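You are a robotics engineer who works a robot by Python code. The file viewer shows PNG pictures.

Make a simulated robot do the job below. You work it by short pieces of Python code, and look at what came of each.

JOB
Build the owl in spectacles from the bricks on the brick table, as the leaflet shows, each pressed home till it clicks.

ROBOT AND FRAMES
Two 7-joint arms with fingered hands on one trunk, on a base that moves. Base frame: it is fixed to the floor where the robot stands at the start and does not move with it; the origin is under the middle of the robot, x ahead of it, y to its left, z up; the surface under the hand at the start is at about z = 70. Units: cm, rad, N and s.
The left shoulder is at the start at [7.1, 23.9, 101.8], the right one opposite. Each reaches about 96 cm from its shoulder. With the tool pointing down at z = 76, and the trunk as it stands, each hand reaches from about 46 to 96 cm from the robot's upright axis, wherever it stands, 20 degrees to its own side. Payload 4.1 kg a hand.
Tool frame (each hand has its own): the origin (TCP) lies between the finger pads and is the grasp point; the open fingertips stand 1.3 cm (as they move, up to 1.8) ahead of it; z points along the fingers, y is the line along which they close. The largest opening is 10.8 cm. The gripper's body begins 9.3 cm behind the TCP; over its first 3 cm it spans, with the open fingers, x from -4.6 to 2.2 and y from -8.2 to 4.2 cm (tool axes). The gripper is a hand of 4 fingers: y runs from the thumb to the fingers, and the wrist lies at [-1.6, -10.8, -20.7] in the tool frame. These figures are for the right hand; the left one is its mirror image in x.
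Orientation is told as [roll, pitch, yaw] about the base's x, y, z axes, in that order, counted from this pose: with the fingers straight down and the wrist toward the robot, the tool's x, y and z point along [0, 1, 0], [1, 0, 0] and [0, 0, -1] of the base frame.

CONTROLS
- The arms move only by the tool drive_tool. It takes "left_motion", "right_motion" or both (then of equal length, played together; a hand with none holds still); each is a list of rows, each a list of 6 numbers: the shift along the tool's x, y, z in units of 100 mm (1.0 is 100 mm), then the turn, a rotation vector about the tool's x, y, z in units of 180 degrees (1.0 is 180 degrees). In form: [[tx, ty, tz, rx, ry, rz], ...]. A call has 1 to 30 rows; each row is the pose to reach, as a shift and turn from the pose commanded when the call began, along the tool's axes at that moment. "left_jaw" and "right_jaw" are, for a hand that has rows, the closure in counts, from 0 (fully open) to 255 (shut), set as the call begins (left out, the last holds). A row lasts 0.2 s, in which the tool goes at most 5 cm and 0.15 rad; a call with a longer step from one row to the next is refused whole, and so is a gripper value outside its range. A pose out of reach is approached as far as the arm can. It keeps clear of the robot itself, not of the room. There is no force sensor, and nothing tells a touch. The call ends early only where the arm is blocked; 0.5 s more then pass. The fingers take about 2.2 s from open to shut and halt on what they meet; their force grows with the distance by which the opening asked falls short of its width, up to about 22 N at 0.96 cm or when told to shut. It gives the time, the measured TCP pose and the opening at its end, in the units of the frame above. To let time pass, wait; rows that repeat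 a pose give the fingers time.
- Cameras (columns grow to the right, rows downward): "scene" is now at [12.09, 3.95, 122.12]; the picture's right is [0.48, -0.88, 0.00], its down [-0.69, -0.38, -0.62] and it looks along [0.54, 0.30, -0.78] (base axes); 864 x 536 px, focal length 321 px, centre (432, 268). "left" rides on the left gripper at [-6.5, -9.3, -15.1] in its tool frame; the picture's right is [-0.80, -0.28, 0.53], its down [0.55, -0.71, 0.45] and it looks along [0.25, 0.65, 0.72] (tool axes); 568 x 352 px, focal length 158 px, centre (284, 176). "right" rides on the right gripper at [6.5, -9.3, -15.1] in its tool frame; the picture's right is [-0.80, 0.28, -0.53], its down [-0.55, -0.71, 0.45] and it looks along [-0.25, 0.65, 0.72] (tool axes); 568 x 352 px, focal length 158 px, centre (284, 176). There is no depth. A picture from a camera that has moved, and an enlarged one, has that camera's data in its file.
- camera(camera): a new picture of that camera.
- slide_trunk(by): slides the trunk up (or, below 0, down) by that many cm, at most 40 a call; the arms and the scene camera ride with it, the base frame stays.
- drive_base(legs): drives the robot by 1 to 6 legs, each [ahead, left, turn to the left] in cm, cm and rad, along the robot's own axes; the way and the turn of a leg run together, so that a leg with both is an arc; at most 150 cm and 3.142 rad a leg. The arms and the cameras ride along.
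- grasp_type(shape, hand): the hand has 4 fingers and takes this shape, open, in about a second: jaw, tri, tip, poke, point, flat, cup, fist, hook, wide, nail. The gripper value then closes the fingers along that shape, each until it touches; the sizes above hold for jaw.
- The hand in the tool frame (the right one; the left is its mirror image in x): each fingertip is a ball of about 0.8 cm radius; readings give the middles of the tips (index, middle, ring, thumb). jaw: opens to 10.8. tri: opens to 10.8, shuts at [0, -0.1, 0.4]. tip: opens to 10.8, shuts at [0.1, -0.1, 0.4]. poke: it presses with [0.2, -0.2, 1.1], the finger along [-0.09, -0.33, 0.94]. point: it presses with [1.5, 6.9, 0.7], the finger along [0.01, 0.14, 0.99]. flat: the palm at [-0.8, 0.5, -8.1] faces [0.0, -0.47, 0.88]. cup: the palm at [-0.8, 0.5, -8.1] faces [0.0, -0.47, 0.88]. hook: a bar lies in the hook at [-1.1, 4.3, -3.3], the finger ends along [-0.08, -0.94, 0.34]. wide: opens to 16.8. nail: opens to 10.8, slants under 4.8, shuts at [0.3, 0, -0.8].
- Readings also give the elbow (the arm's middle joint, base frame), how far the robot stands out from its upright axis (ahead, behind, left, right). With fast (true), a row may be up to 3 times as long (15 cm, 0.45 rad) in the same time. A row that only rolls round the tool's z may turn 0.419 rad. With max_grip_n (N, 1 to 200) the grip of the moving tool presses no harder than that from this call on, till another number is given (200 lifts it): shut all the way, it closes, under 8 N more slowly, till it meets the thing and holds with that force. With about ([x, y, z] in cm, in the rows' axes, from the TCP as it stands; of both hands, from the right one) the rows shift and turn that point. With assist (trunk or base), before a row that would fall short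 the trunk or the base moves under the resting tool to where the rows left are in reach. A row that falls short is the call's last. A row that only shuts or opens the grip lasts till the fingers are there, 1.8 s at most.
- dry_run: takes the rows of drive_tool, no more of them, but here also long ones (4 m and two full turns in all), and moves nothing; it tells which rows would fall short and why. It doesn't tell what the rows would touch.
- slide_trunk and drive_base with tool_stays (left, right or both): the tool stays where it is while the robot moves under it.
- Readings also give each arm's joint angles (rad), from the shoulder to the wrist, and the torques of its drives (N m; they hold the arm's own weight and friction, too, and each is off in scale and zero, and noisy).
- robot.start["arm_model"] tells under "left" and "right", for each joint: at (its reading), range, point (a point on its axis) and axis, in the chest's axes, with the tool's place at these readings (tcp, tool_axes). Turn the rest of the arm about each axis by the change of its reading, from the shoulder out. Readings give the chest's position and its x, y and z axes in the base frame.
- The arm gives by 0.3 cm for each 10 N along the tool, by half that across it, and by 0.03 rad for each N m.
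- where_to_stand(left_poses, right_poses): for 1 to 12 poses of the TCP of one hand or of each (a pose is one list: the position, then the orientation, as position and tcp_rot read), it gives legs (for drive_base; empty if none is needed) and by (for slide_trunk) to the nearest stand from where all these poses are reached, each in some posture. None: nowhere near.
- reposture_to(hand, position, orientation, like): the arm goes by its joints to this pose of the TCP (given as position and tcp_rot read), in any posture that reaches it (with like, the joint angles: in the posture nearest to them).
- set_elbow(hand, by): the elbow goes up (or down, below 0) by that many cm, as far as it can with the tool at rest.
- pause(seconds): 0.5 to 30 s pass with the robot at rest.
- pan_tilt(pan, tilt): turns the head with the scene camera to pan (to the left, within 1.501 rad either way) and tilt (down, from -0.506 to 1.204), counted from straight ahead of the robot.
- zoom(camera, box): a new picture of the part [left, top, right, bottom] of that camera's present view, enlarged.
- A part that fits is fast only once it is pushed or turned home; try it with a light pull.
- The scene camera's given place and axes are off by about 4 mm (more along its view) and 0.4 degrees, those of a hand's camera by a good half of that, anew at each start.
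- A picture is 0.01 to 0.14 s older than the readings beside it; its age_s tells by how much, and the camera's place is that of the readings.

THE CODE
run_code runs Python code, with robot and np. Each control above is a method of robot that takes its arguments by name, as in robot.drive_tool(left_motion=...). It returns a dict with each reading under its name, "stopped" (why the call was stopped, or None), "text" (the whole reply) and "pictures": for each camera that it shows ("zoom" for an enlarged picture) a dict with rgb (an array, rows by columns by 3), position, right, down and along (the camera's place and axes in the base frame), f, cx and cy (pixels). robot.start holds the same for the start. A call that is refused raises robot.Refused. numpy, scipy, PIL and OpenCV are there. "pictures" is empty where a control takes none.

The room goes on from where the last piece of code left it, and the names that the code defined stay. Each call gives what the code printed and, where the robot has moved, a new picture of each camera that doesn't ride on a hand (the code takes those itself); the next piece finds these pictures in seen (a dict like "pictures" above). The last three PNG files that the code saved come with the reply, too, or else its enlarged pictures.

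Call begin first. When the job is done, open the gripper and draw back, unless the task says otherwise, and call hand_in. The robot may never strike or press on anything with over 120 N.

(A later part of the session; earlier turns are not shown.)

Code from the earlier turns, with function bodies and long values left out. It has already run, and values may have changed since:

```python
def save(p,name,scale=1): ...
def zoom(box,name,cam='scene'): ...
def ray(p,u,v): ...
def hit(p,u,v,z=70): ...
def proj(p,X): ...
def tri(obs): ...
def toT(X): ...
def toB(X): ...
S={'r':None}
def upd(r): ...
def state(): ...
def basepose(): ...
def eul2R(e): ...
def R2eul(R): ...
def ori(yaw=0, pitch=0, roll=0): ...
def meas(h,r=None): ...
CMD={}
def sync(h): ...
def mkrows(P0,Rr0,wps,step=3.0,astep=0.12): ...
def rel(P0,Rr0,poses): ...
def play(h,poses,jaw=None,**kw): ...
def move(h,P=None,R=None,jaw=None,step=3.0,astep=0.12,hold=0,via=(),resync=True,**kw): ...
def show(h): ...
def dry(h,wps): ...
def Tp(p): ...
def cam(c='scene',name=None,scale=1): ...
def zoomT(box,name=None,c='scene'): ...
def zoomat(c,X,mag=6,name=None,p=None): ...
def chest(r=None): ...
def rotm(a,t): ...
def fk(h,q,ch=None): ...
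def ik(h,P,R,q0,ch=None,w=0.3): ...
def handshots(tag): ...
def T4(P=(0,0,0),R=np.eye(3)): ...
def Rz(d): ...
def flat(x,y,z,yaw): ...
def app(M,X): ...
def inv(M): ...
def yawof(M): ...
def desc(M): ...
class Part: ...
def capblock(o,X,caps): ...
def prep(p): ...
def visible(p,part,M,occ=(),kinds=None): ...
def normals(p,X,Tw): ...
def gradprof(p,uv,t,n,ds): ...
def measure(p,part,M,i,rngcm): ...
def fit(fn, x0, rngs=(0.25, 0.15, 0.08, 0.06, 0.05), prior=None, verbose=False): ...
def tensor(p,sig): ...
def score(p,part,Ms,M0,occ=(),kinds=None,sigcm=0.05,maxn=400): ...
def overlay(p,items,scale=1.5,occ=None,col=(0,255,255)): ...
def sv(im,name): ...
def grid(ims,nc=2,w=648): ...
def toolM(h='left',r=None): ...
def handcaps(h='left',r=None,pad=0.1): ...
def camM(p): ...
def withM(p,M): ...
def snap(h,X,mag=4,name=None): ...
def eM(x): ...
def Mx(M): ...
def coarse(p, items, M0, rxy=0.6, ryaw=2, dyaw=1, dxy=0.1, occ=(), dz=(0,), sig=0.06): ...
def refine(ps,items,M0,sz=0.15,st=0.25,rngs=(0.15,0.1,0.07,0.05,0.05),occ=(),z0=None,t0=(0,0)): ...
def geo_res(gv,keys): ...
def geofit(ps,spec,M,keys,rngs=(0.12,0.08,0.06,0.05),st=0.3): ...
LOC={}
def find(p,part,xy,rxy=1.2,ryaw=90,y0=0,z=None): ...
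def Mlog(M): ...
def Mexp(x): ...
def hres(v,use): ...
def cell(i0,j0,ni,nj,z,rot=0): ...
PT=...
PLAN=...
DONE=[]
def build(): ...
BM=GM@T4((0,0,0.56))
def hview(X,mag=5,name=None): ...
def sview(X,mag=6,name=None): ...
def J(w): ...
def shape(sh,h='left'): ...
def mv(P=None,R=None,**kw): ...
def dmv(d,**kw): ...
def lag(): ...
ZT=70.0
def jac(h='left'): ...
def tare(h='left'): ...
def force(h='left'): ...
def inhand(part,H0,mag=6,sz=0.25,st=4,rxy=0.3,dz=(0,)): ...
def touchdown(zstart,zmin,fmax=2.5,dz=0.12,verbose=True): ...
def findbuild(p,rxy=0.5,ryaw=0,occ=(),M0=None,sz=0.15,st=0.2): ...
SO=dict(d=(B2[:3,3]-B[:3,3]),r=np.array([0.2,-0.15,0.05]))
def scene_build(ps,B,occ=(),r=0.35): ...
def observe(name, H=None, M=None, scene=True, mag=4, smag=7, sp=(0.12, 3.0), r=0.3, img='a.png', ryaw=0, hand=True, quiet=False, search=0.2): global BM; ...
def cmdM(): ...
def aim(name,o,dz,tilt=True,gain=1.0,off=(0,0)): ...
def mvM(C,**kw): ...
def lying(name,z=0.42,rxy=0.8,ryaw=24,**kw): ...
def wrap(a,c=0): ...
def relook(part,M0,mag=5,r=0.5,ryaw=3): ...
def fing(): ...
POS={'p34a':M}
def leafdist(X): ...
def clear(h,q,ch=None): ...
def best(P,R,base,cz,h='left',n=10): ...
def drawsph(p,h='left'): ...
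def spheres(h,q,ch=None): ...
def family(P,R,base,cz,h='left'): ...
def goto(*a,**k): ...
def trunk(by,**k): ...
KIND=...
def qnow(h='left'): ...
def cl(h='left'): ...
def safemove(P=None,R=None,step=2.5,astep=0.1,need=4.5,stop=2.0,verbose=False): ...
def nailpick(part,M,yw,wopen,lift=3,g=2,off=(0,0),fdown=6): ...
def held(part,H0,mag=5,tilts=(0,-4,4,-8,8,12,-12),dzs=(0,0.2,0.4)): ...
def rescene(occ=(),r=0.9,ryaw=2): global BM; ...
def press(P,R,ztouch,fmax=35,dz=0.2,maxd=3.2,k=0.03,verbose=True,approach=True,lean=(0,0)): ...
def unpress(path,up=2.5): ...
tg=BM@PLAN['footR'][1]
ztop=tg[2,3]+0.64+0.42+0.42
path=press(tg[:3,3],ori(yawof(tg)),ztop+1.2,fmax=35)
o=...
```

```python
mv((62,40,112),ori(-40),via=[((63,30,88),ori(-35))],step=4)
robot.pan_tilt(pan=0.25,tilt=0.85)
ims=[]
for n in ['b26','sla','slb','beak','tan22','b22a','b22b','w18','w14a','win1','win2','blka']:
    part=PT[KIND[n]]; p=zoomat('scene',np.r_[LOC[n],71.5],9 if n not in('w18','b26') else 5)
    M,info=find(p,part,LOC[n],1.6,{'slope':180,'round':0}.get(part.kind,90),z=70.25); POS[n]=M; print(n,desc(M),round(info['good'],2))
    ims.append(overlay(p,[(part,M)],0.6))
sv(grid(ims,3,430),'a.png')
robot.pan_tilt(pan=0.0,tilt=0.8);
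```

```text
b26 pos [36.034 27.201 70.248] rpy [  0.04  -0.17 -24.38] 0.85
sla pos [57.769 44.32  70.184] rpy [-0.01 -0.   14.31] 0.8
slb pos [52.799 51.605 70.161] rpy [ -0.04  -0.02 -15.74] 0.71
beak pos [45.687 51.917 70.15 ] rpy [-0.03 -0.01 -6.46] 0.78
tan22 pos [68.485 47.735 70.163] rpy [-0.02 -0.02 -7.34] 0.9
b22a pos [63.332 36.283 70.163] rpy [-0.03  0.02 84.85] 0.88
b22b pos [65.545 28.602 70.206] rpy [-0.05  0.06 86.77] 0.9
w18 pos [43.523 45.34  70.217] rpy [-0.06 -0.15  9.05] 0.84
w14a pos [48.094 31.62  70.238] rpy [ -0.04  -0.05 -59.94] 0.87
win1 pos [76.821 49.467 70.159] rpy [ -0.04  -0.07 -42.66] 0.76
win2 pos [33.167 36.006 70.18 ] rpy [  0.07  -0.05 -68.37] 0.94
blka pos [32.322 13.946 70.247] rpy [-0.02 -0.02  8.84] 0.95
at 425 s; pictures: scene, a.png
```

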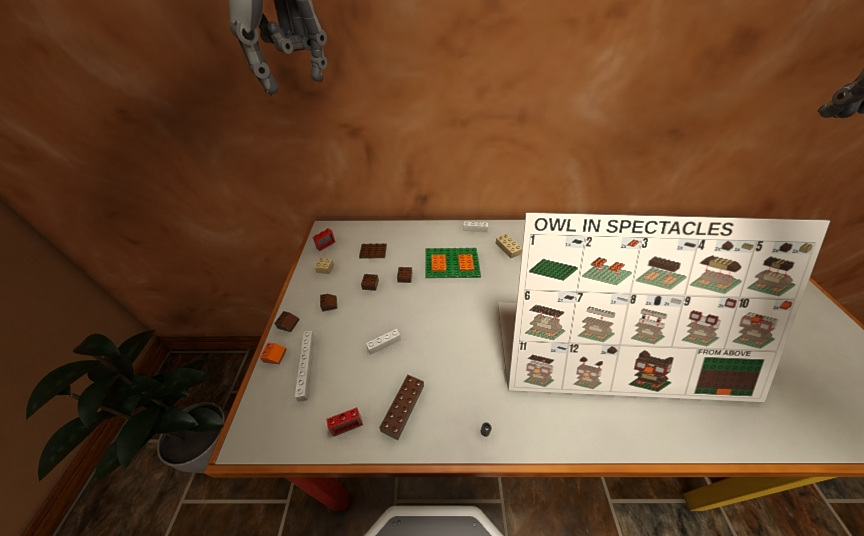

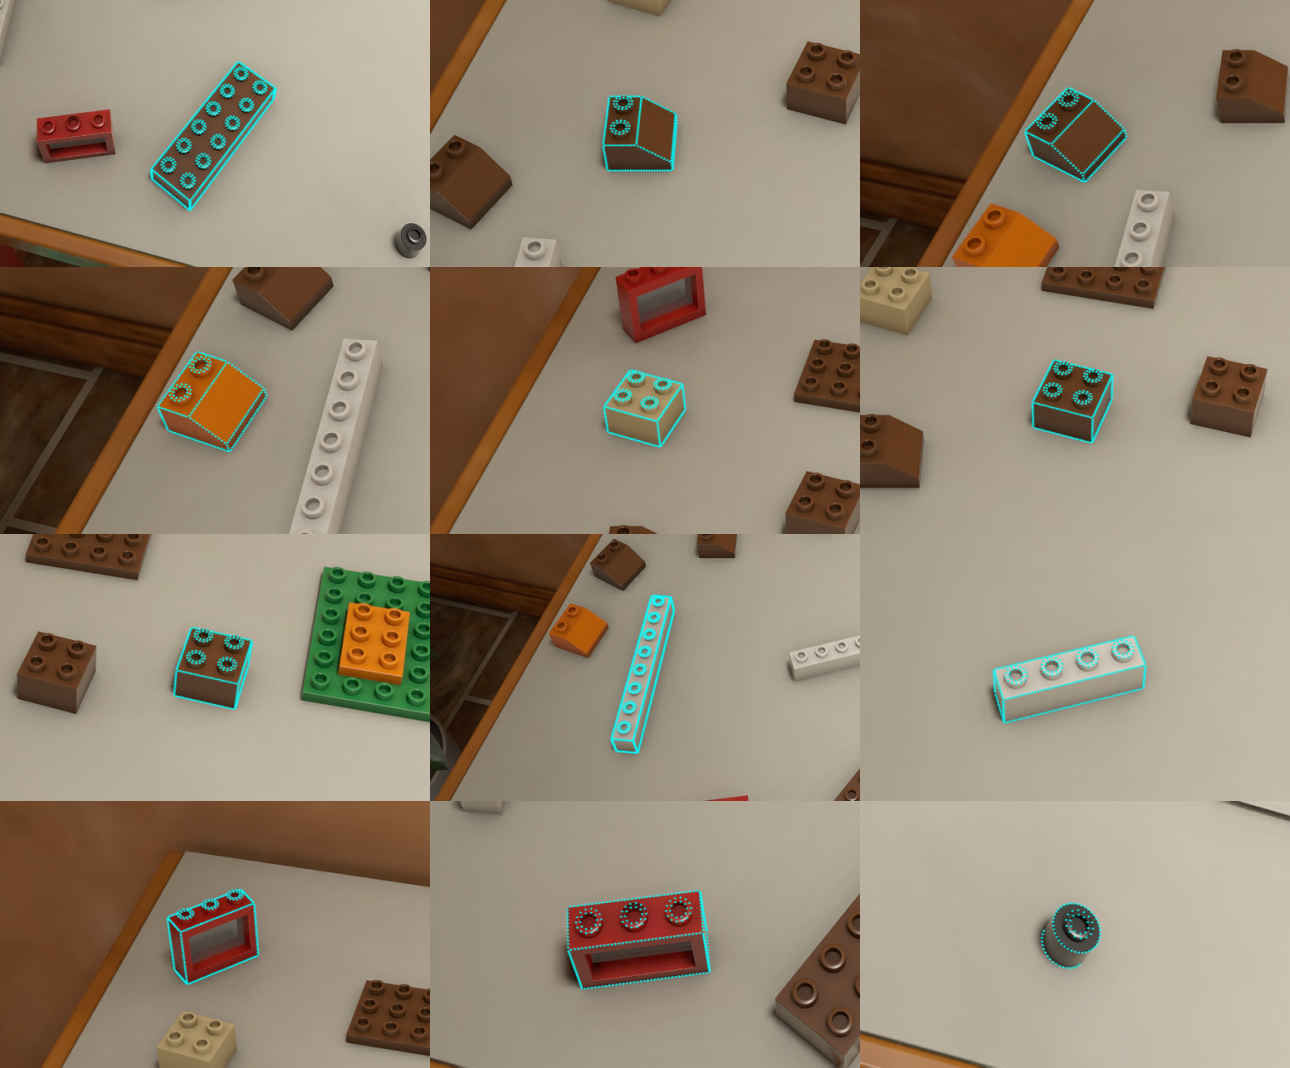

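```python
for n in POS:
    if n not in('p34a','orb'): POS[n][:3,3]=[POS[n][0,3]-0.1,POS[n][1,3]+0.15,ZT]
def pick(n,yw,w,sh='tri',zc=1.3,off=(0,0),g=15,lift=4,extra=1.4,hover=4.5,R=None,mag=5,r=0.7,ryaw=3,safe=False):
    # off: offset of the TCP from the part's centre, in the part's own axes
    part=PT[KIND[n]];M=POS[n];y0=yawof(M)
    if S['r']['left_shape']!=sh: shape(sh)
    c=app(M,(off[0],off[1],0));zt=ZT+zc+0.38;Rf=(lambda y:ori(y)) if R is None else R
    go=(lambda P,R_,**k:(mv(jaw=k.get('jaw')),safemove(P,R_,need=3))) if safe else mv
    go((c[0],c[1],zt+hover),Rf(yw),jaw=J(w+extra),step=3,hold=2,max_grip_n=g)
    M,info,p=relook(part,M,mag=mag,r=r,ryaw=ryaw if part.kind!='round' else 0);e=lag()
    if part.kind=='round': M=flat(M[0,3],M[1,3],M[2,3],y0)
    print('found',desc(M),round(info['good'],2),cl())
    if info['good']<0.6: sv(overlay(p,[(part,M)],1.1),'a.png'); raise Exception('poor fit')
    yw=yw+wrap(yawof(M)-y0);c=app(M,(off[0],off[1],0))
    mv((c[0]-0.6*e[0],c[1]-0.6*e[1],zt+1.6),Rf(yw),step=1.5);tare();mv((c[0]-0.6*e[0],c[1]-0.6*e[1],zt-0.6*e[2]),step=0.8,hold=1)
    F=force()
    if F[2]>4: print('contact on the way down',F); raise Exception('contact')
    mv(jaw=255,hold=4,max_grip_n=g);print('shut',fing(),force().round(1))
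    H,Mw,p,info=inhand(part,inv(toolM())@M,mag=mag,sz=0.1,st=1.5);print('H',desc(H),round(info['good'],2))
    if lift:
        dmv((0,0,lift),step=1.0);H,Mw,p,info=held(part,H,mag,tilts=(0,-3,3),dzs=(0,));print('lifted',fing(),'H',desc(H),round(info['good'],2))
    sv(overlay(p,[(part,Mw)],1.1),'a.png');return H
goto(-9,20)
mv((48,36,88),ori(-80),step=4); print(dry('left',[((36,27.4,80),ori(-114)),((36,27.4,71.6),ori(-114))])[:300])
mv((36,27.4,80),ori(-114),step=3); show('left'); print(cl())
H=pick('b26',yawof(POS['b26'])-90,3.2,lift=5,mag=4)
```

```text
base T [-9.212 20.219  0.005]
every row is in reach
left fingertips at the last pose, as now bent (base frame): [[25.6, 33.8, 71.4], [27.0, 37.4, 76.8], [28.8, 37.6, 77.7], [26.7, 40.4, 71.4]]
left T [36.19 27.26 80.05] rpy [   0.2   -0.1 -114.1] w 4.85 elbow [ 29.  69. 102.] q [ 1.19  1.03 -1.12  2.26  1.86 -1.05 -0.63]
{'leaf': (np.float64(16.3), 'hand'), 'wall': np.float64(37.8), 'table': np.float64(11.0)}
found pos [35.837 27.202 69.94 ] rpy [  0.07  -0.01 -24.11] 0.73 {'leaf': (np.float64(15.4), 'hand'), 'wall': np.float64(37.7), 'table': np.float64(7.2)}
shut w 2.64 idx [-0.91  1.9   0.38] th [ 0.13 -2.26  0.33] [ 0.1 -0.1 -0.7]
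H pos [-0.027 -0.101  1.572] rpy [-179.78    1.22   -0.44] 0.69
lifted w 2.64 idx [-0.91  1.9   0.38] th [ 0.13 -2.26  0.33] H pos [-0.082 -0.098  1.572] rpy [-179.93    0.31    0.06] 0.82
at 439 s; pictures: scene, a.png
```

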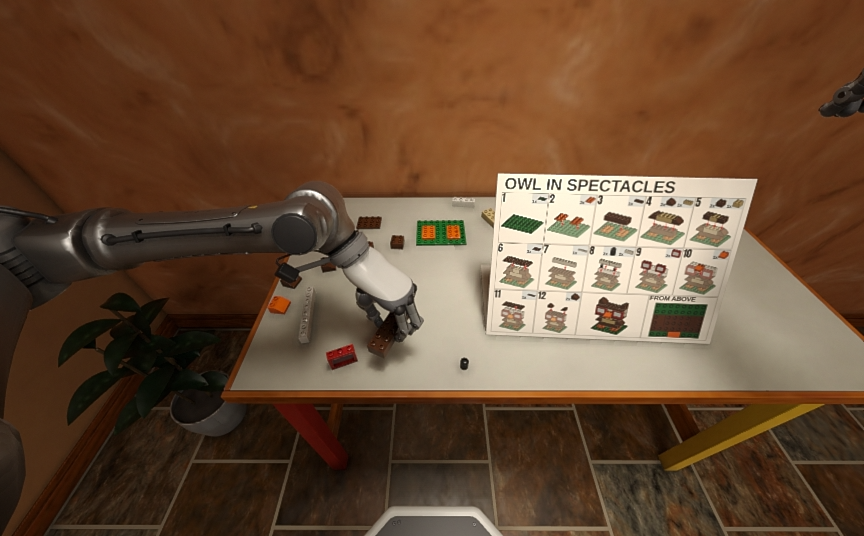

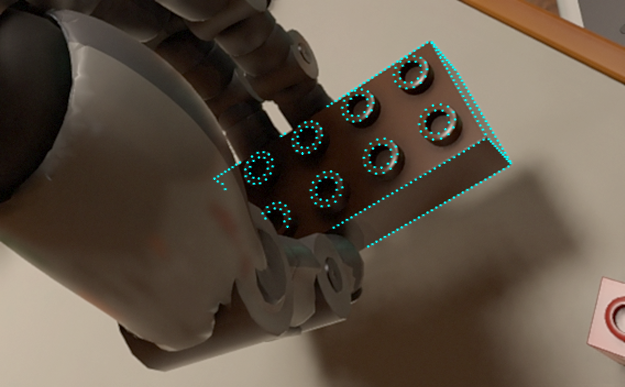

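```python
def symH(name,H,yawpref):
    part=PT[PLAN[name][0]];tg=BM@PLAN[name][1]
    ks=[0] if part.kind=='slope' else ([0,90,180,270] if part.nx==part.ny else [0,180])
    if part.kind=='round':
        y=np.degrees(R2eul((tg@inv(H))[:3,:3]))[2]; return H@T4(R=Rz(wrap(y-yawpref)))
    return min([H@T4(R=Rz(k)) for k in ks],key=lambda h:abs(wrap(np.degrees(R2eul((tg@inv(h))[:3,:3]))[2]-yawpref)))
def hover(name,H,dz,**kw):
    C=BM@T4((0,0,dz))@PLAN[name][1]@inv(H); mvM(C,**kw); return C
def align(name,H,dz,tol=0.05,n=3,**kw):
    o=observe(name,H,**kw)
    for k in range(n):
        e=o['e']
        if np.abs(e[:2]).max()<tol and abs(e[2]-dz)<0.15 and abs(e[5])<0.5 and np.abs(e[3:5]).max()<1.2: break
        mvM(aim(name,o,dz,gain=1.0 if np.abs(e[:2]).max()>0.15 else 0.7),step=0.8,astep=0.05,hold=1); o=observe(name,o['H'],**kw)
    return o
mv((48,30,80),ori(-60),step=3); mv((54,27,80),ori(0),step=3); goto(2,22)
H=symH('body',H,0); hover('body',H,4,step=3); show('left'); print(cl())
rescene([(PT['b26'],toolM()@H)])
hover('body',H,1.2,step=1.5,hold=1)
o=align('body',H,0.9,mag=3.5)
```

```text
base T [ 1.82  21.504  0.001]
left T [69.64 17.93 76.66] rpy [-0.2  0.   0.6] w 2.63 elbow [47. 52. 94.] q [ 1.2   0.47 -1.24  1.75  0.63 -1.53  1.5 ]
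{'leaf': (np.float64(2.2), 'hand'), 'wall': np.float64(13.7), 'table': np.float64(7.7)}
build [ 69.55  17.72  70.68   0.01   0.1  -89.4 ] 0.81 scene off [ 0.22 -0.15  0.42] 0.74
body err [-0.13 -0.    1.07  0.24 -0.07 -0.39] fit 0.61 ['0.84/359', '0.25/387'] B [ 69.54  17.73  70.75 -89.41]
body err [ 0.   -0.02  1.03  0.17  0.26  0.17] fit 0.58 ['0.84/359', '0.23/390'] B [ 69.69  17.77  70.66 -89.45]
at 448 s; pictures: scene, a.png
```

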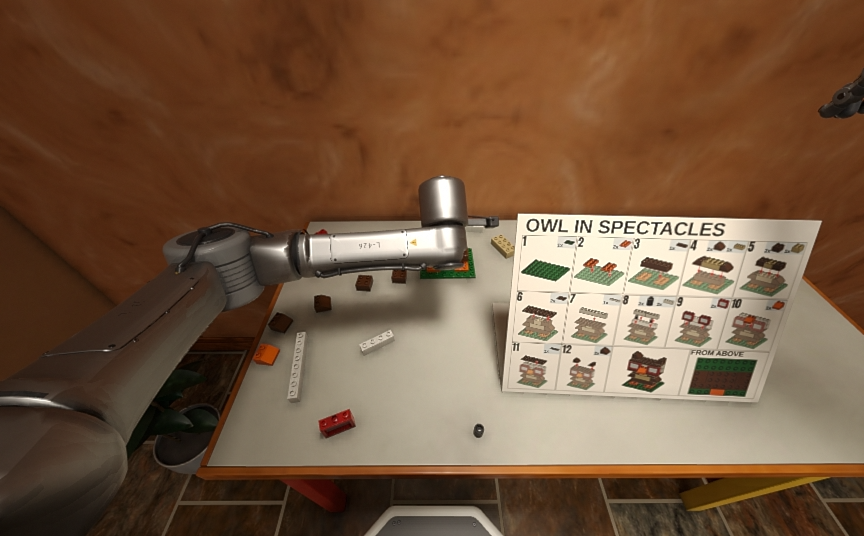

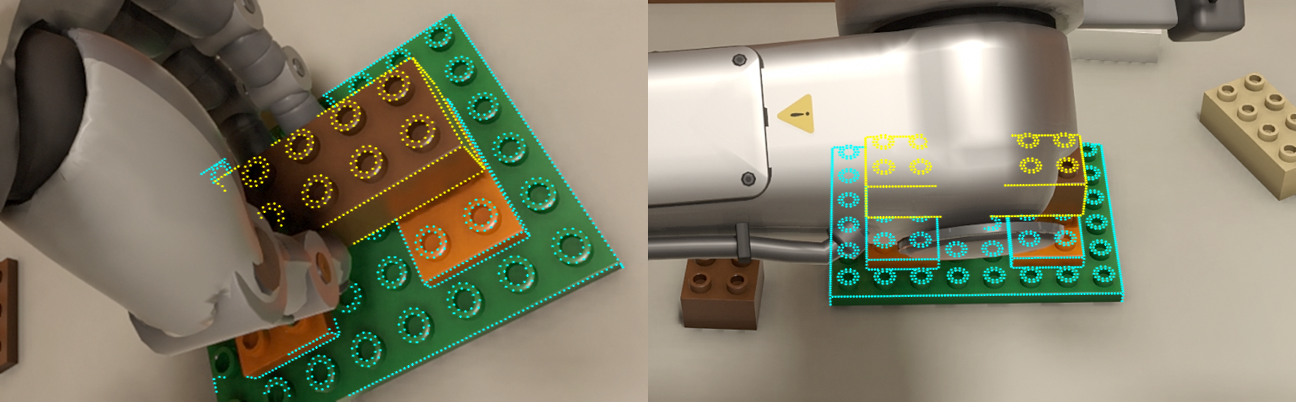

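```python
def sview(X,mag=6,name=None):
    p=zoomat('scene',X,mag,name); p['caps']=handcaps('left')+[(c+SO['d'],r-0.5) for n,c,r in spheres('left',qnow()) if n in('fore','wrist','hand')]; return p
H=o['H']; dmv((0,1,2.5))
P,R=meas('right'); move('right',P+[-3,0,10],R); show('right')
trunk(-12,tool_stays='left'); show('left'); print(cl(),cl('right'),S['r']['chest position'])
robot.pan_tilt(pan=0.0,tilt=0.65)
hover('body',H,1.2,step=1.5,hold=1)
rescene([(PT['b26'],toolM()@H)])
o=align('body',H,0.9,mag=3.5); print(cl())
```

```text
right T [ 42.23 -22.28 121.61] rpy [ 0.1  0.1 -0.3] w 10.75 elbow [ 12. -38. 119.] q [ 1.61  1.91 -0.73  1.71 -1.28  1.74 -2.8 ]
left T [69.74 19.04 76.43] rpy [-0.3  0.4  1. ] w 2.63 elbow [49. 52. 89.] q [ 1.35  0.52 -1.1   1.82  0.82 -1.67  1.45]
{'leaf': (np.float64(2.7), 'hand'), 'wall': np.float64(13.7), 'table': np.float64(6.3)} {'leaf': (np.float64(19.6), 'hand'), 'wall': np.float64(41.2), 'table': np.float64(39.3)} [-4.22, 20.98, 91.87]
build [ 69.61  17.75  70.55  -0.02   0.11 -89.25] 0.76 scene off [ 0.17 -0.2   0.51] 0.74
body err [-0.01 -0.14  0.99 -0.1   0.32 -1.43] fit 0.65 ['0.47/370', '0.21/328'] B [ 69.62  17.75  70.54 -89.32]
body err [-0.01  0.08  0.71 -0.97  0.95 -0.32] fit 0.69 ['0.68/365', '0.38/305'] B [ 69.55  17.74  70.72 -89.38]
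body err [-0.22  0.01  0.76 -0.33  1.78  1.  ] fit 0.77 ['0.81/360', '0.62/275'] B [ 69.67  17.71  70.63 -89.46]
body err [ 0.12  0.05  0.86  0.39  0.16 -0.09] fit 0.77 ['0.80/360', '0.60/296'] B [ 69.55  17.83  70.65 -89.38]
{'leaf': (np.float64(2.3), 'hand'), 'wall': np.float64(13.9), 'table': np.float64(4.1)}
at 458 s; pictures: scene, a.png
```

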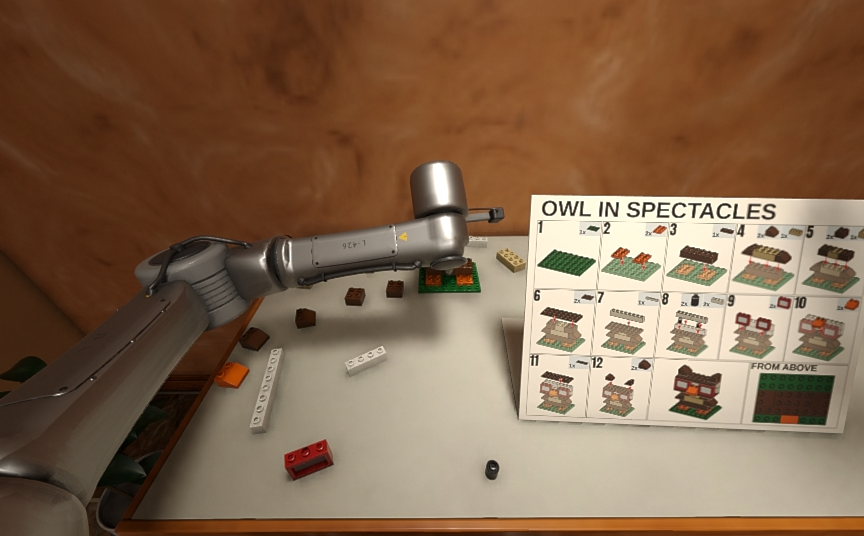

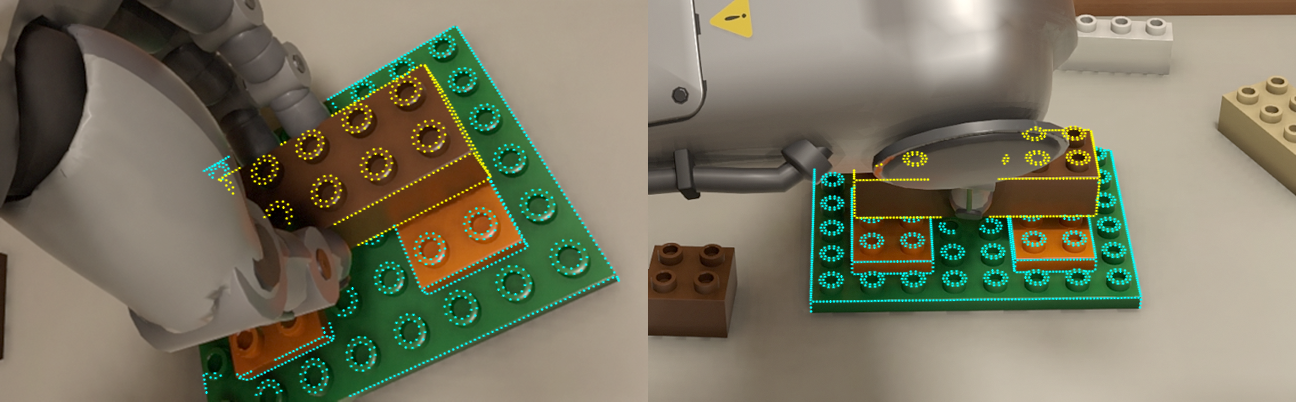

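```python
def sview(X,mag=6,name=None):
    p=zoomat('scene',X,mag,name); sp=spheres('left',qnow())
    caps=[(c+SO['d'],r) for n,c,r in sp if n in('fore','wrist','hand')]
    w=[c for n,c,r in sp if n=='wrist']; caps+=[(w[0]+(w[k]-w[0])*1.15+SO['d'],4.6) for k in (1,2)]
    p['caps']=[(c+SO['d'],r) for c,r in handcaps('left')]+caps; return p
def lower(name,o,dzs=(0.55,0.4,0.25,0.1,-0.05,-0.2),fstop=9,gain=0.7,**kw):
    C=aim(name,o,dzs[0],tilt=False,gain=gain); mvM(C,step=0.5,hold=0); tare(); log=[]
    for d in dzs[1:]:
        C2=C.copy(); C2[2,3]+=d-dzs[0]; mvM(C2); F=force(); log.append('%.2f:%.0f(%.0f,%.0f)'%(d,F[2],F[0],F[1]))
        if F[2]>fstop: break
    print('lower',' '.join(log),fing())
    return observe(name,o['H'],**kw)
o=observe('body',o['H'],mag=3.5)
o=lower('body',o,mag=3.5)
```

```text
body err [ 0.12  0.06  0.85  0.44  0.1  -0.12] fit 0.79 ['0.80/360', '0.73/225'] B [ 69.55  17.83  70.65 -89.38]
lower 0.40:0(0,-0) 0.25:1(1,-1) 0.10:5(2,-1) -0.05:7(-0,1) -0.20:9(1,-0) w 2.64 idx [-0.9   1.88  0.42] th [ 0.13 -2.26  0.33]
body err [ 0.13  0.09  0.44  0.46  0.2  -0.06] fit 0.81 ['0.79/359', '0.74/212'] B [ 69.63  17.72  70.67 -89.47]
at 460 s; pictures: scene, a.png
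```

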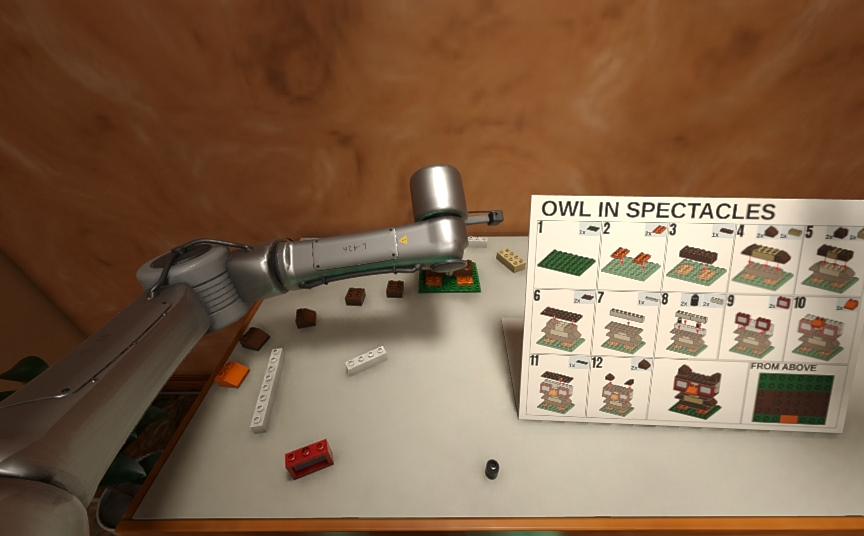

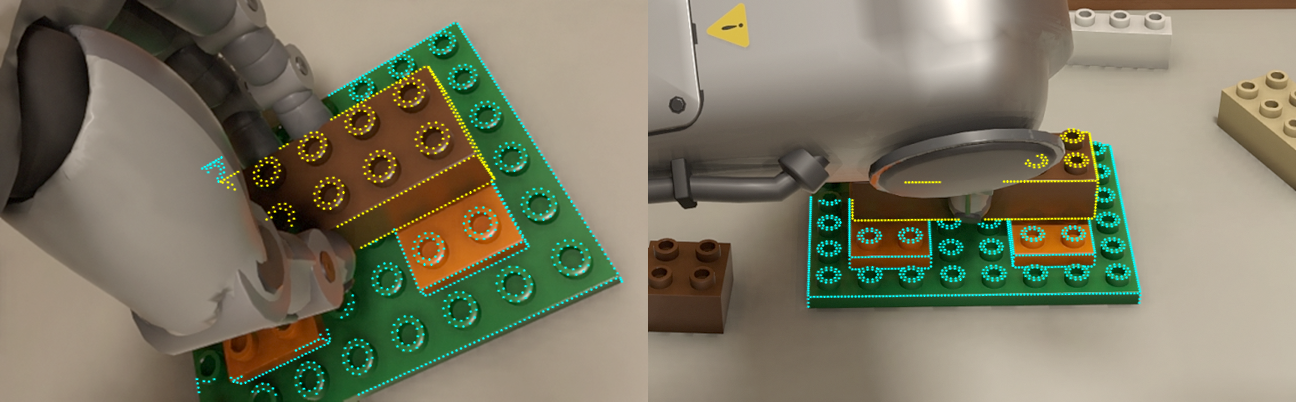

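```python
def peck(name,o,n=6,ftouch=4,tol=0.04,up=0.45,gain=0.8,zin=0.34,**kw):
    # hand in light contact or just above; lift, correct, touch again
    for k in range(n):
        e=o['e']
        if e[2]<zin: return o
        F=force()[2]; zc=CMD['left'][0][2]+max(F,0)*0.055-(e[2]-0.44)   # command height of first touch
        if np.abs(e[:2]).max()<tol and abs(e[5])<0.6 and e[2]<0.5:
            C=cmdM(); C[2,3]=zc-0.55; mvM(C,step=0.25); print('  push',force().round(1))
        else:
            C=aim(name,o,e[2],tilt=False,gain=gain); P0,R0_=CMD['left']
            U=np.r_[P0[:2],zc+up]; V=np.r_[C[:2,3],zc+up]; W=np.r_[C[:2,3],zc-ftouch*0.055]
            Rr=C[:3,:3]; play('left',[(U,R0_),(U,R0_),(V,Rr),(V,Rr),(V,Rr),((V+W)/2,Rr),(W,Rr)]); print('  peck',force().round(1))
        o=observe(name,o['H'],**kw)
    return o
o=peck('body',o,mag=3.5)
```

```text
peck [ 1.  -0.5  5. ]
body err [-0.01  0.02  0.38  0.33  0.18  0.23] fit 0.79 ['0.76/350', '0.78/207'] B [ 69.63  17.72  70.68 -89.18]
  push [ 1.5 -1.1  8.5]
body err [-0.01  0.03  0.36  0.3   0.12  0.11] fit 0.79 ['0.74/363', '0.81/188'] B [ 69.63  17.73  70.67 -89.19]
  push [ 1.4 -0.5  8.9]
body err [-0.    0.03  0.36  0.4   0.03  0.  ] fit 0.79 ['0.75/363', '0.83/182'] B [ 69.63  17.73  70.67 -89.12]
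  push [ 0.7 -0.2  8.9]
body err [-0.01  0.03  0.36  0.41  0.07  0.04] fit 0.79 ['0.76/362', '0.82/188'] B [ 69.64  17.73  70.67 -89.12]
  push [ 1.9 -1.3  6.5]
body err [-0.    0.03  0.36  0.34  0.05  0.03] fit 0.79 ['0.75/363', '0.81/189'] B [ 69.63  17.73  70.67 -89.17]
  push [-0.6  1.9 11.6]
body err [-0.    0.04  0.35  0.34  0.    0.01] fit 0.79 ['0.75/359', '0.80/189'] B [ 69.73  17.72  70.71 -89.17]
at 464 s; pictures: scene, a.png
```

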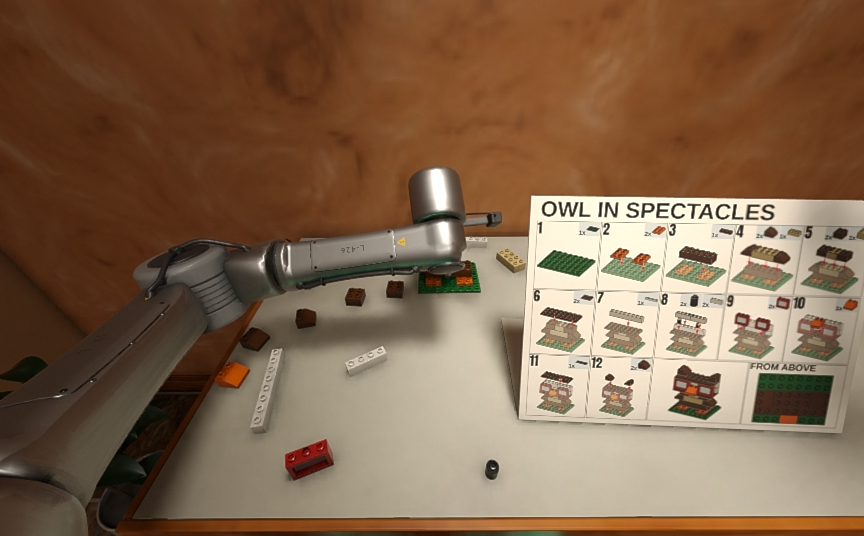

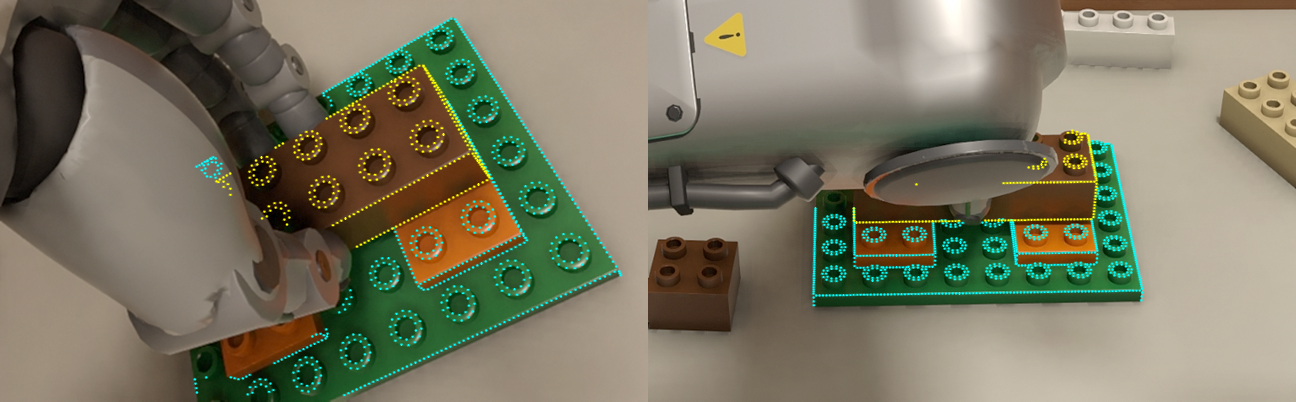

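```python
def push(fmax=25,dz=0.2,maxd=2.0,k=0.03):
    C=CMD['left'][0].copy(); z0=C[2]; log=[]
    while C[2]>z0-maxd:
        C[2]-=dz; r=mv(C); F=force(); log.append('%.1f/%.2f/%.0f(%.0f,%.0f)'%(C[2]-z0,meas('left')[0][2]-z0,F[2],F[0],F[1]))
        if F[2]>fmax or r.get('stopped'): break
        d=F[:2]; C[:2]+=np.clip(k*np.sign(d)*np.maximum(np.abs(d)-0.7,0),-0.1,0.1)
    print('push',' '.join(log),fing())
mv(jaw=255,max_grip_n=25)
push(24,maxd=1.2)
o=observe('body',M=T4((0,0,0.2))@PLAN['body'][1],mag=3.5,sp=(0.2,2)); print(desc(o['H']))
```

```text
push -0.2/0.32/13(1,2) -0.4/0.28/18(1,0) -0.6/0.20/19(2,-1) -0.8/0.23/23(3,-0) -1.0/-0.15/25(1,1) w 2.52 idx [-0.93  1.89  0.47] th [ 0.15 -2.24  0.33]
body err [-0.02  0.02  0.18  0.35 -1.35  0.24] fit 0.8 ['0.81/362', '0.80/155'] B [ 69.62  17.72  70.54 -89.14]
pos [-0.073 -0.183  1.672] rpy [ 178.58   -2.33 -179.02]
at 468 s; pictures: scene, a.png
```

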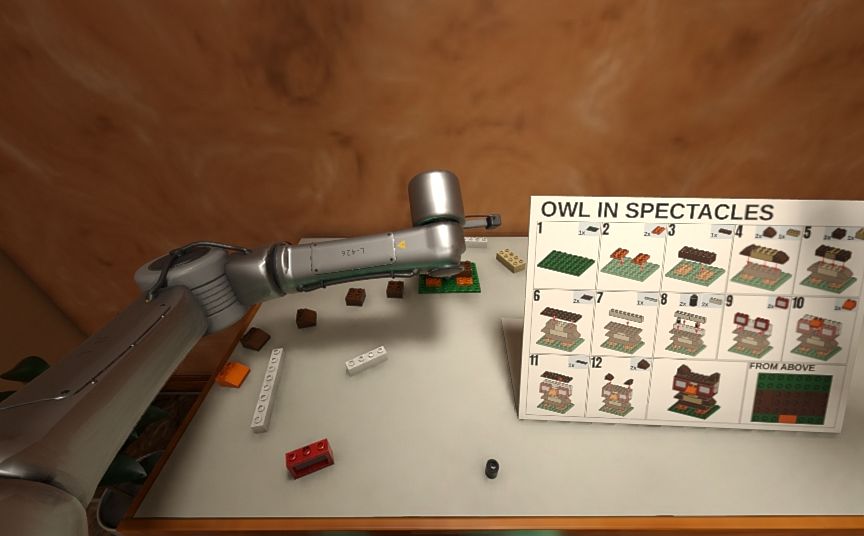

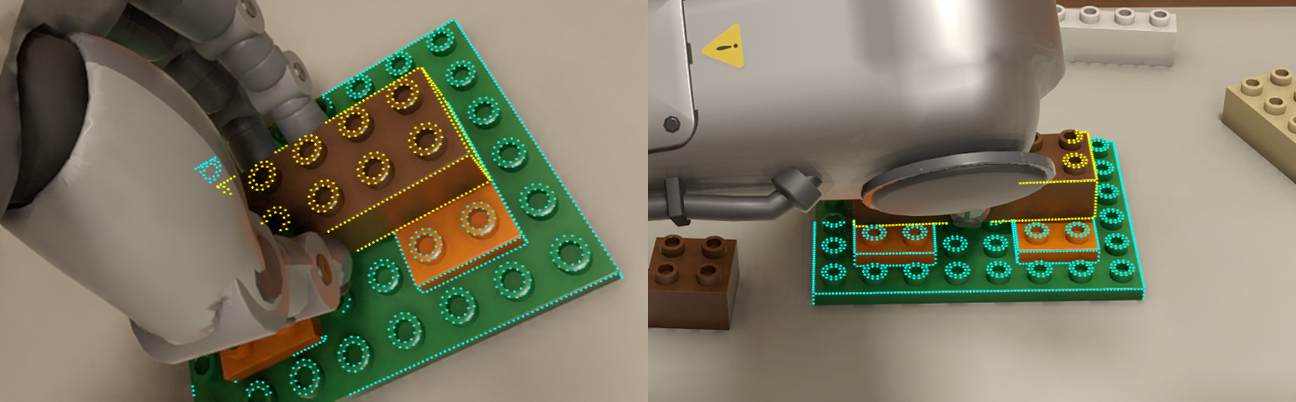

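```python
def release(w,up=3.0):
    F=force()[2]
    if F>2: dmv((0,0,(F-1)*0.045),step=0.4)
    mv(jaw=J(w),hold=3); dmv((0,0,up),step=1.0)
def pressat(name,xy=(0,0),z=0.1,yaw=-90,fmax=40,wtip=0.3,ztop=None,**kw):
    # xy in the build frame, from the part's centre
    part=PT[PLAN[name][0]]; tr=PLAN[name][1]; P=app(BM,tr[:3,3]+[xy[0],xy[1],0]); R=ori(yawof(BM)+90+yaw)
    zt=P[2]+(part.h if ztop is None else ztop)+0.42+z+1.2
    if CMD['left'][0][2]<zt+2: mv(np.r_[CMD['left'][0][:2],zt+2.5])
    if S['r']['left_shape']!='tip': shape('tip')
    mv((P[0],P[1],zt+2.5),R,jaw=J(wtip),step=2.5,max_grip_n=10)
    for k in range(4):
        if S['r']['left_width']<wtip+0.3: break
        mv(hold=2)
    path=press(P,R,zt,fmax=fmax,**kw); unpress(path)
def check(name,w=5,z=0.05,r=0.7,**kw):
    mv(jaw=J(w),hold=5); kw.setdefault('sp',(0.25,2))
    return observe(name,M=T4((0,0,z))@PLAN[name][1],r=r,ryaw=2,search=0,**kw)
release(4.8,4)
pressat('body',(3.2,0),z=0.25)
o=check('body',mag=3.5)
pressat('body',(-3.2,0),z=0.05)
o=check('body',mag=3.5)
```

```text
cmd/tip/F: 0.1/0.22/8(0,-1) -0.1/0.24/12(1,-2) -0.3/-0.31/6(-1,1) -0.5/-0.31/7(4,-1) -0.7/-0.35/11(-2,2) -0.9/-0.51/15(-2,2) -1.1/-0.39/17(0,1) -1.3/-0.41/22(-0,2) -1.5/-0.42/24(-0,2) -1.7/-0.43/28(-2,3) -1.9/-0.46/29(-0,2) -2.1/-0.47/34(4,-1) -2.3/-0.47/38(-2,2) -2.5/-0.46/44(-1,2) | shift [0.02 0.22] w 0.52 idx [-0.13  0.93  0.44] th [-0.07 -0.97  0.24]
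body err [-0.    0.03  0.03  0.71  0.18  0.03] fit 0.83 ['0.85/587', '0.95/524'] B [ 69.18  17.54  70.64 -91.41]
cmd/tip/F: 0.1/-0.15/1(0,0) -0.1/-0.10/3(0,-1) -0.3/-0.13/7(0,0) -0.5/-0.13/11(-0,1) -0.7/-0.19/15(1,0) -0.9/-0.20/17(1,0) -1.1/-0.24/24(-3,1) -1.3/-0.26/26(0,1) -1.5/-0.28/29(-3,2) -1.7/-0.29/34(4,-0) -1.9/-0.30/39(-2,2) -2.1/-0.31/42(4,0) | shift [-0.05  0.12] w 0.45 idx [-0.12  0.92  0.42] th [-0.09 -0.97  0.3 ]
body err [-0.01  0.05  0.02  0.73  0.04  0.07] fit 0.81 ['0.82/519', '0.93/524'] B [ 69.09  17.54  70.67 -93.14]
at 509 s; pictures: scene, a.png
```

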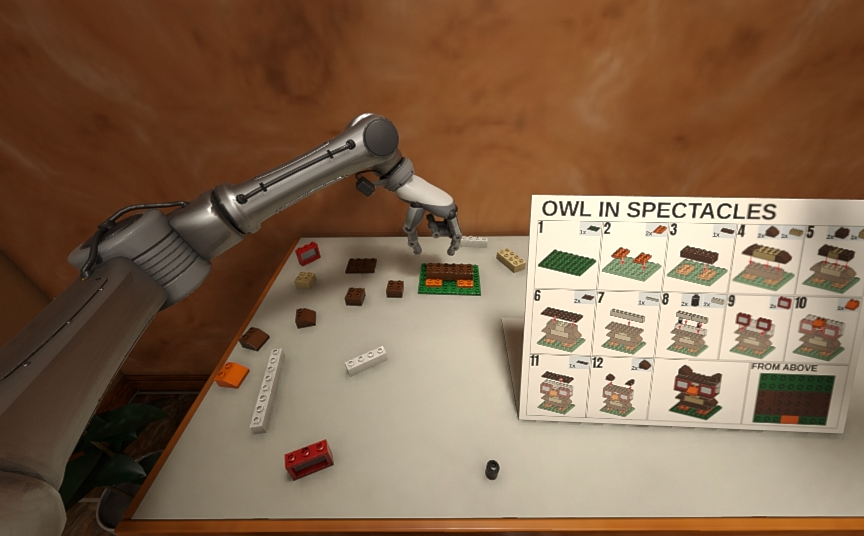

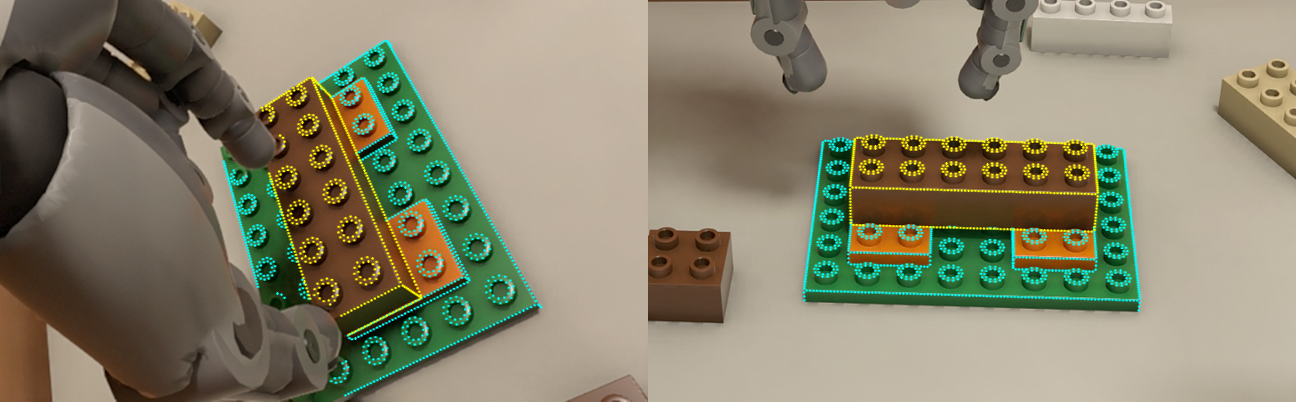

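```python
DONE.append('body')
shape('tri'); tg=BM@PLAN['body'][1]; yw=yawof(BM)+90
mv(tg[:3,3]+[0,0.5,6],ori(yw),jaw=J(4.8),step=2.5,hold=1,max_grip_n=15); e=lag()
mv(tg[:3,3]+[0,0,1.65]-0.6*e,step=1.2,hold=1); mv(jaw=255,hold=3,max_grip_n=15); print(fing())
T0=cmdM(); dmv((0,0,0.9),step=0.4,hold=1)
p=hview(BM[:3,3]+[0,0,2],3.5); B,i=findbuild(p,0.4,1,M0=T4((0,0,0.9))@BM,sz=0.3,st=2); print('lifted',Mx(B).round(2),round(i['good'],2))
sv(grid([overlay(p,[(q,B@m) for q,m in build()],1.14),sview(BM[:3,3]+SO['d']+[0,0,1],8)['rgb']]),'a.png')
NB=flat(70.8,20.0,BM[2,3],-90); C=NB@inv(BM)@T0
mvM(T4((0,0,0.8))@C,step=1,hold=0); tare(); mvM(T4((0,0,-0.05))@C,step=0.3,hold=1); print(force()); BM=NB
release(4.8,4); rescene()
```

```text
w 2.80 idx [-1.01  2.01  0.39] th [ 0.18 -2.36  0.26]
lifted [ 68.8   17.59  71.55  -0.34  -0.26 -93.07] 0.71
[ 1.281 -0.034  0.816]
build [ 70.67  19.99  70.71  -0.03   0.06 -89.62] 0.74 scene off [ 0.08 -0.18  0.41] 0.76
at 524 s; pictures: scene, a.png
```

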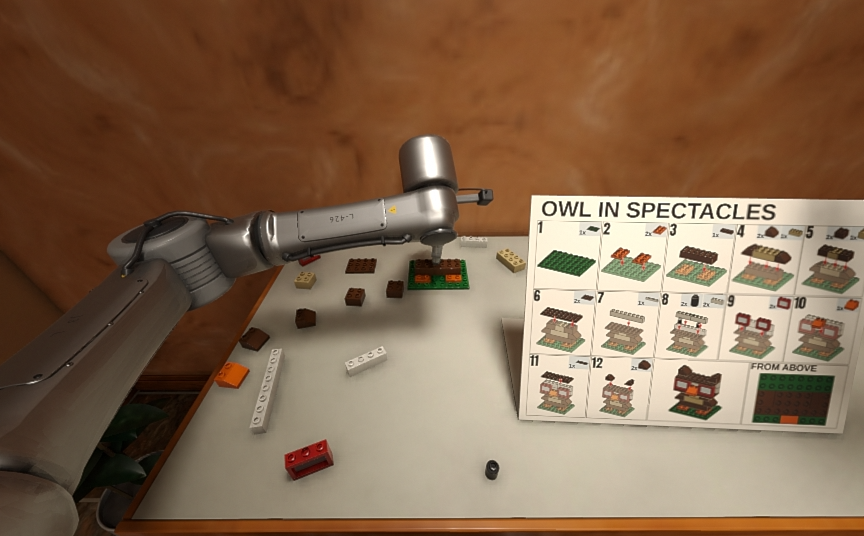

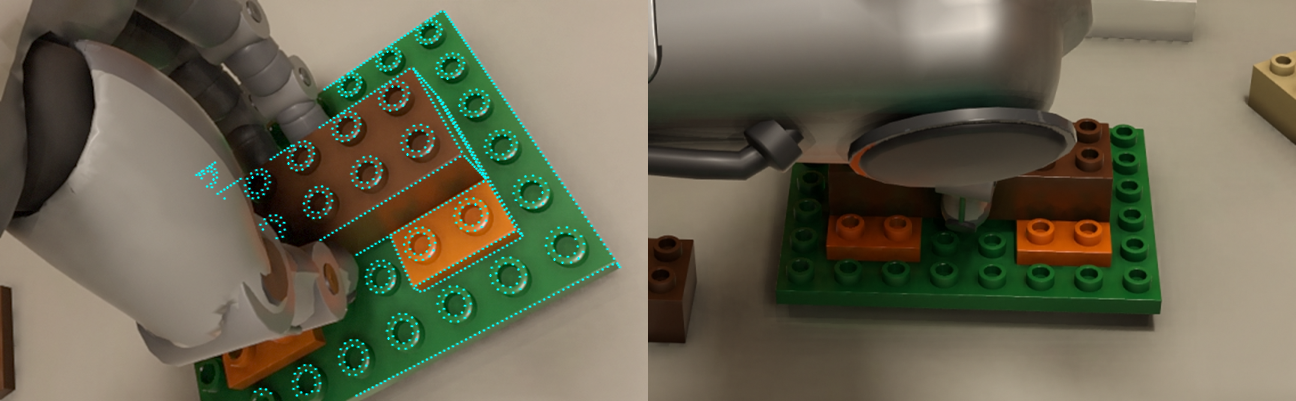

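```python
mv((73,14,80),ori(-50),step=3); print(cl())
H=pick('tan24',yawof(POS['tan24'])-90,3.2,lift=6,mag=4.5,zc=1.35,g=20)
H=symH('belly',H,0); mv((72,12,79),ori(-40),step=3); hover('belly',H,3,step=3); print(cl())
hover('belly',H,1.0,step=1.5,hold=1)
o=align('belly',H,0.85,mag=3.5,tol=0.08,n=2)
```

```text
{'leaf': (np.float64(7.3), 'hand'), 'wall': np.float64(10.1), 'table': np.float64(10.4)}
found pos [74.661  3.4   70.041] rpy [-0.02  0.   28.08] 0.88 {'leaf': (np.float64(5.7), 'fore'), 'wall': np.float64(8.3), 'table': np.float64(6.9)}
shut w 2.53 idx [-1.02  2.1   0.4 ] th [ 0.17 -2.18  0.26] [ 0.3 -0.2 -0.3]
H pos [-0.124 -0.075  1.758] rpy [-179.27   -0.19    0.12] 0.87
lifted w 2.52 idx [-1.02  2.1   0.4 ] th [ 0.17 -2.18  0.26] H pos [-0.129 -0.081  1.768] rpy [-179.32   -0.61    0.11] 0.83
{'leaf': (np.float64(3.7), 'hand'), 'wall': np.float64(12.9), 'table': np.float64(8.9)}
belly err [-0.09  0.06  0.88  0.24  0.45  1.06] fit 0.75 ['0.90/274', '0.79/207'] B [ 70.63  19.98  70.75 -89.68]
belly err [ 0.    0.03  0.88 -0.16  0.62 -0.05] fit 0.77 ['0.88/275', '0.80/223'] B [ 70.55  19.97  70.67 -89.59]
at 538 s; pictures: scene, a.png
```

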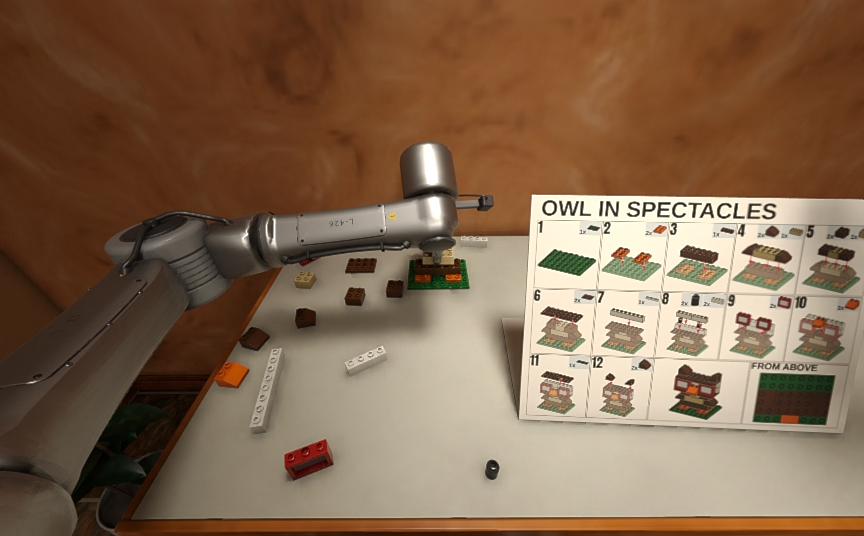

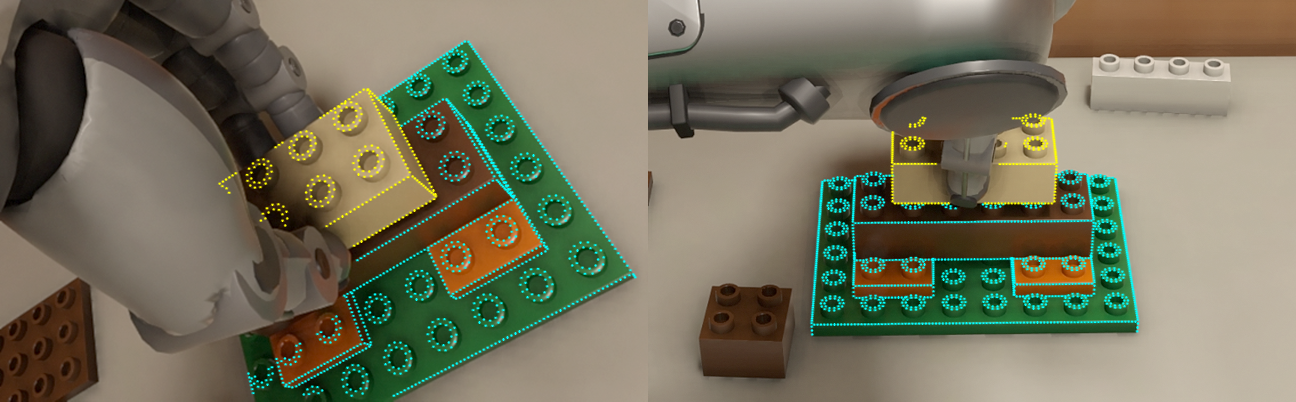

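```python
def engaged(e,tol=0.05,zin=0.41): return (np.abs(e[:2]).max()<tol and e[2]<zin) or (e[2]<0.3 and np.abs(e[:2]).max()<0.1)
def peck(name,o,n=6,ftouch=4,tol=0.05,up=0.45,gain=0.8,zin=0.41,**kw):
    for k in range(n):
        e=o['e']
        if engaged(e,tol,zin): o['ok']=True; return o
        F=force()[2]; zc=CMD['left'][0][2]+max(F,0)*0.055-(e[2]-0.44)
        if np.abs(e[:2]).max()<0.03 and abs(e[5])<0.5 and F<ftouch+2:
            C=cmdM(); C[2,3]=zc-(ftouch+4)*0.055; mvM(C,step=0.25); print('  touch',force().round(1))
        else:
            C=aim(name,o,e[2],tilt=False,gain=gain); P0,R0_=CMD['left']
            U=np.r_[P0[:2],zc+up]; V=np.r_[C[:2,3],zc+up]; W=np.r_[C[:2,3],zc-ftouch*0.055]
            Rr=C[:3,:3]; play('left',[(U,R0_),(U,R0_),(V,Rr),(V,Rr),(V,Rr),((V+W)/2,Rr),(W,Rr)]); print('  peck',force().round(1))
        o=observe(name,o['H'],**kw)
    o['ok']=engaged(o['e'],tol,zin); return o
def push(fmax=25,dz=0.25,maxd=2.2,k=0.02):
    C=CMD['left'][0].copy(); z0=C[2]; log=[]; Fs=[]
    while C[2]>z0-maxd:
        C[2]-=dz; r=mv(C); F=force(); Fs.append(F[:2]); log.append('%.1f/%.2f/%.0f(%.0f,%.0f)'%(C[2]-z0,meas('left')[0][2]-z0,F[2],F[0],F[1]))
        if F[2]>fmax or r.get('stopped'): break
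        d=np.mean(Fs[-2:],0); C[:2]+=np.clip(k*np.sign(d)*np.maximum(np.abs(d)-2,0),-0.08,0.08)
    print('push',' '.join(log),fing())
o=lower('belly',o,fstop=3.5,mag=3.5)
o=peck('belly',o,mag=3.5)
if o['ok']:
    push(30); o=observe('belly',M=T4((0,0,0.1))@PLAN['belly'][1],mag=3.5,sp=(0.2,2),search=0)
```

```text
lower 0.40:-0(1,-0) 0.25:3(1,-1) 0.10:7(1,-0) w 2.49 idx [-0.84  2.01  0.4 ] th [ 0.17 -2.18  0.26]
belly err [-0.02  0.02  0.35  0.16  0.1   0.01] fit 0.76 ['0.91/275', '0.71/204'] B [ 70.6   19.86  70.69 -89.76]
push -0.2/0.14/10(2,1) -0.5/0.09/16(0,1) -0.8/0.01/19(4,-0) -1.0/-0.26/20(2,1) -1.2/-0.36/23(2,0) -1.5/-0.38/24(5,-2) -1.8/-0.64/29(3,-3) -2.0/-0.84/28(-1,0) -2.2/-1.16/27(-1,1) w 2.84 idx [-0.95  1.95  0.32] th [ 0.09 -2.31  0.16]
belly err [-0.01  0.02  0.02  0.47 -0.01  0.03] fit 0.75 ['0.89/289', '0.64/111'] B [ 70.7   19.97  70.67 -89.69]
at 547 s; pictures: scene, a.png
```

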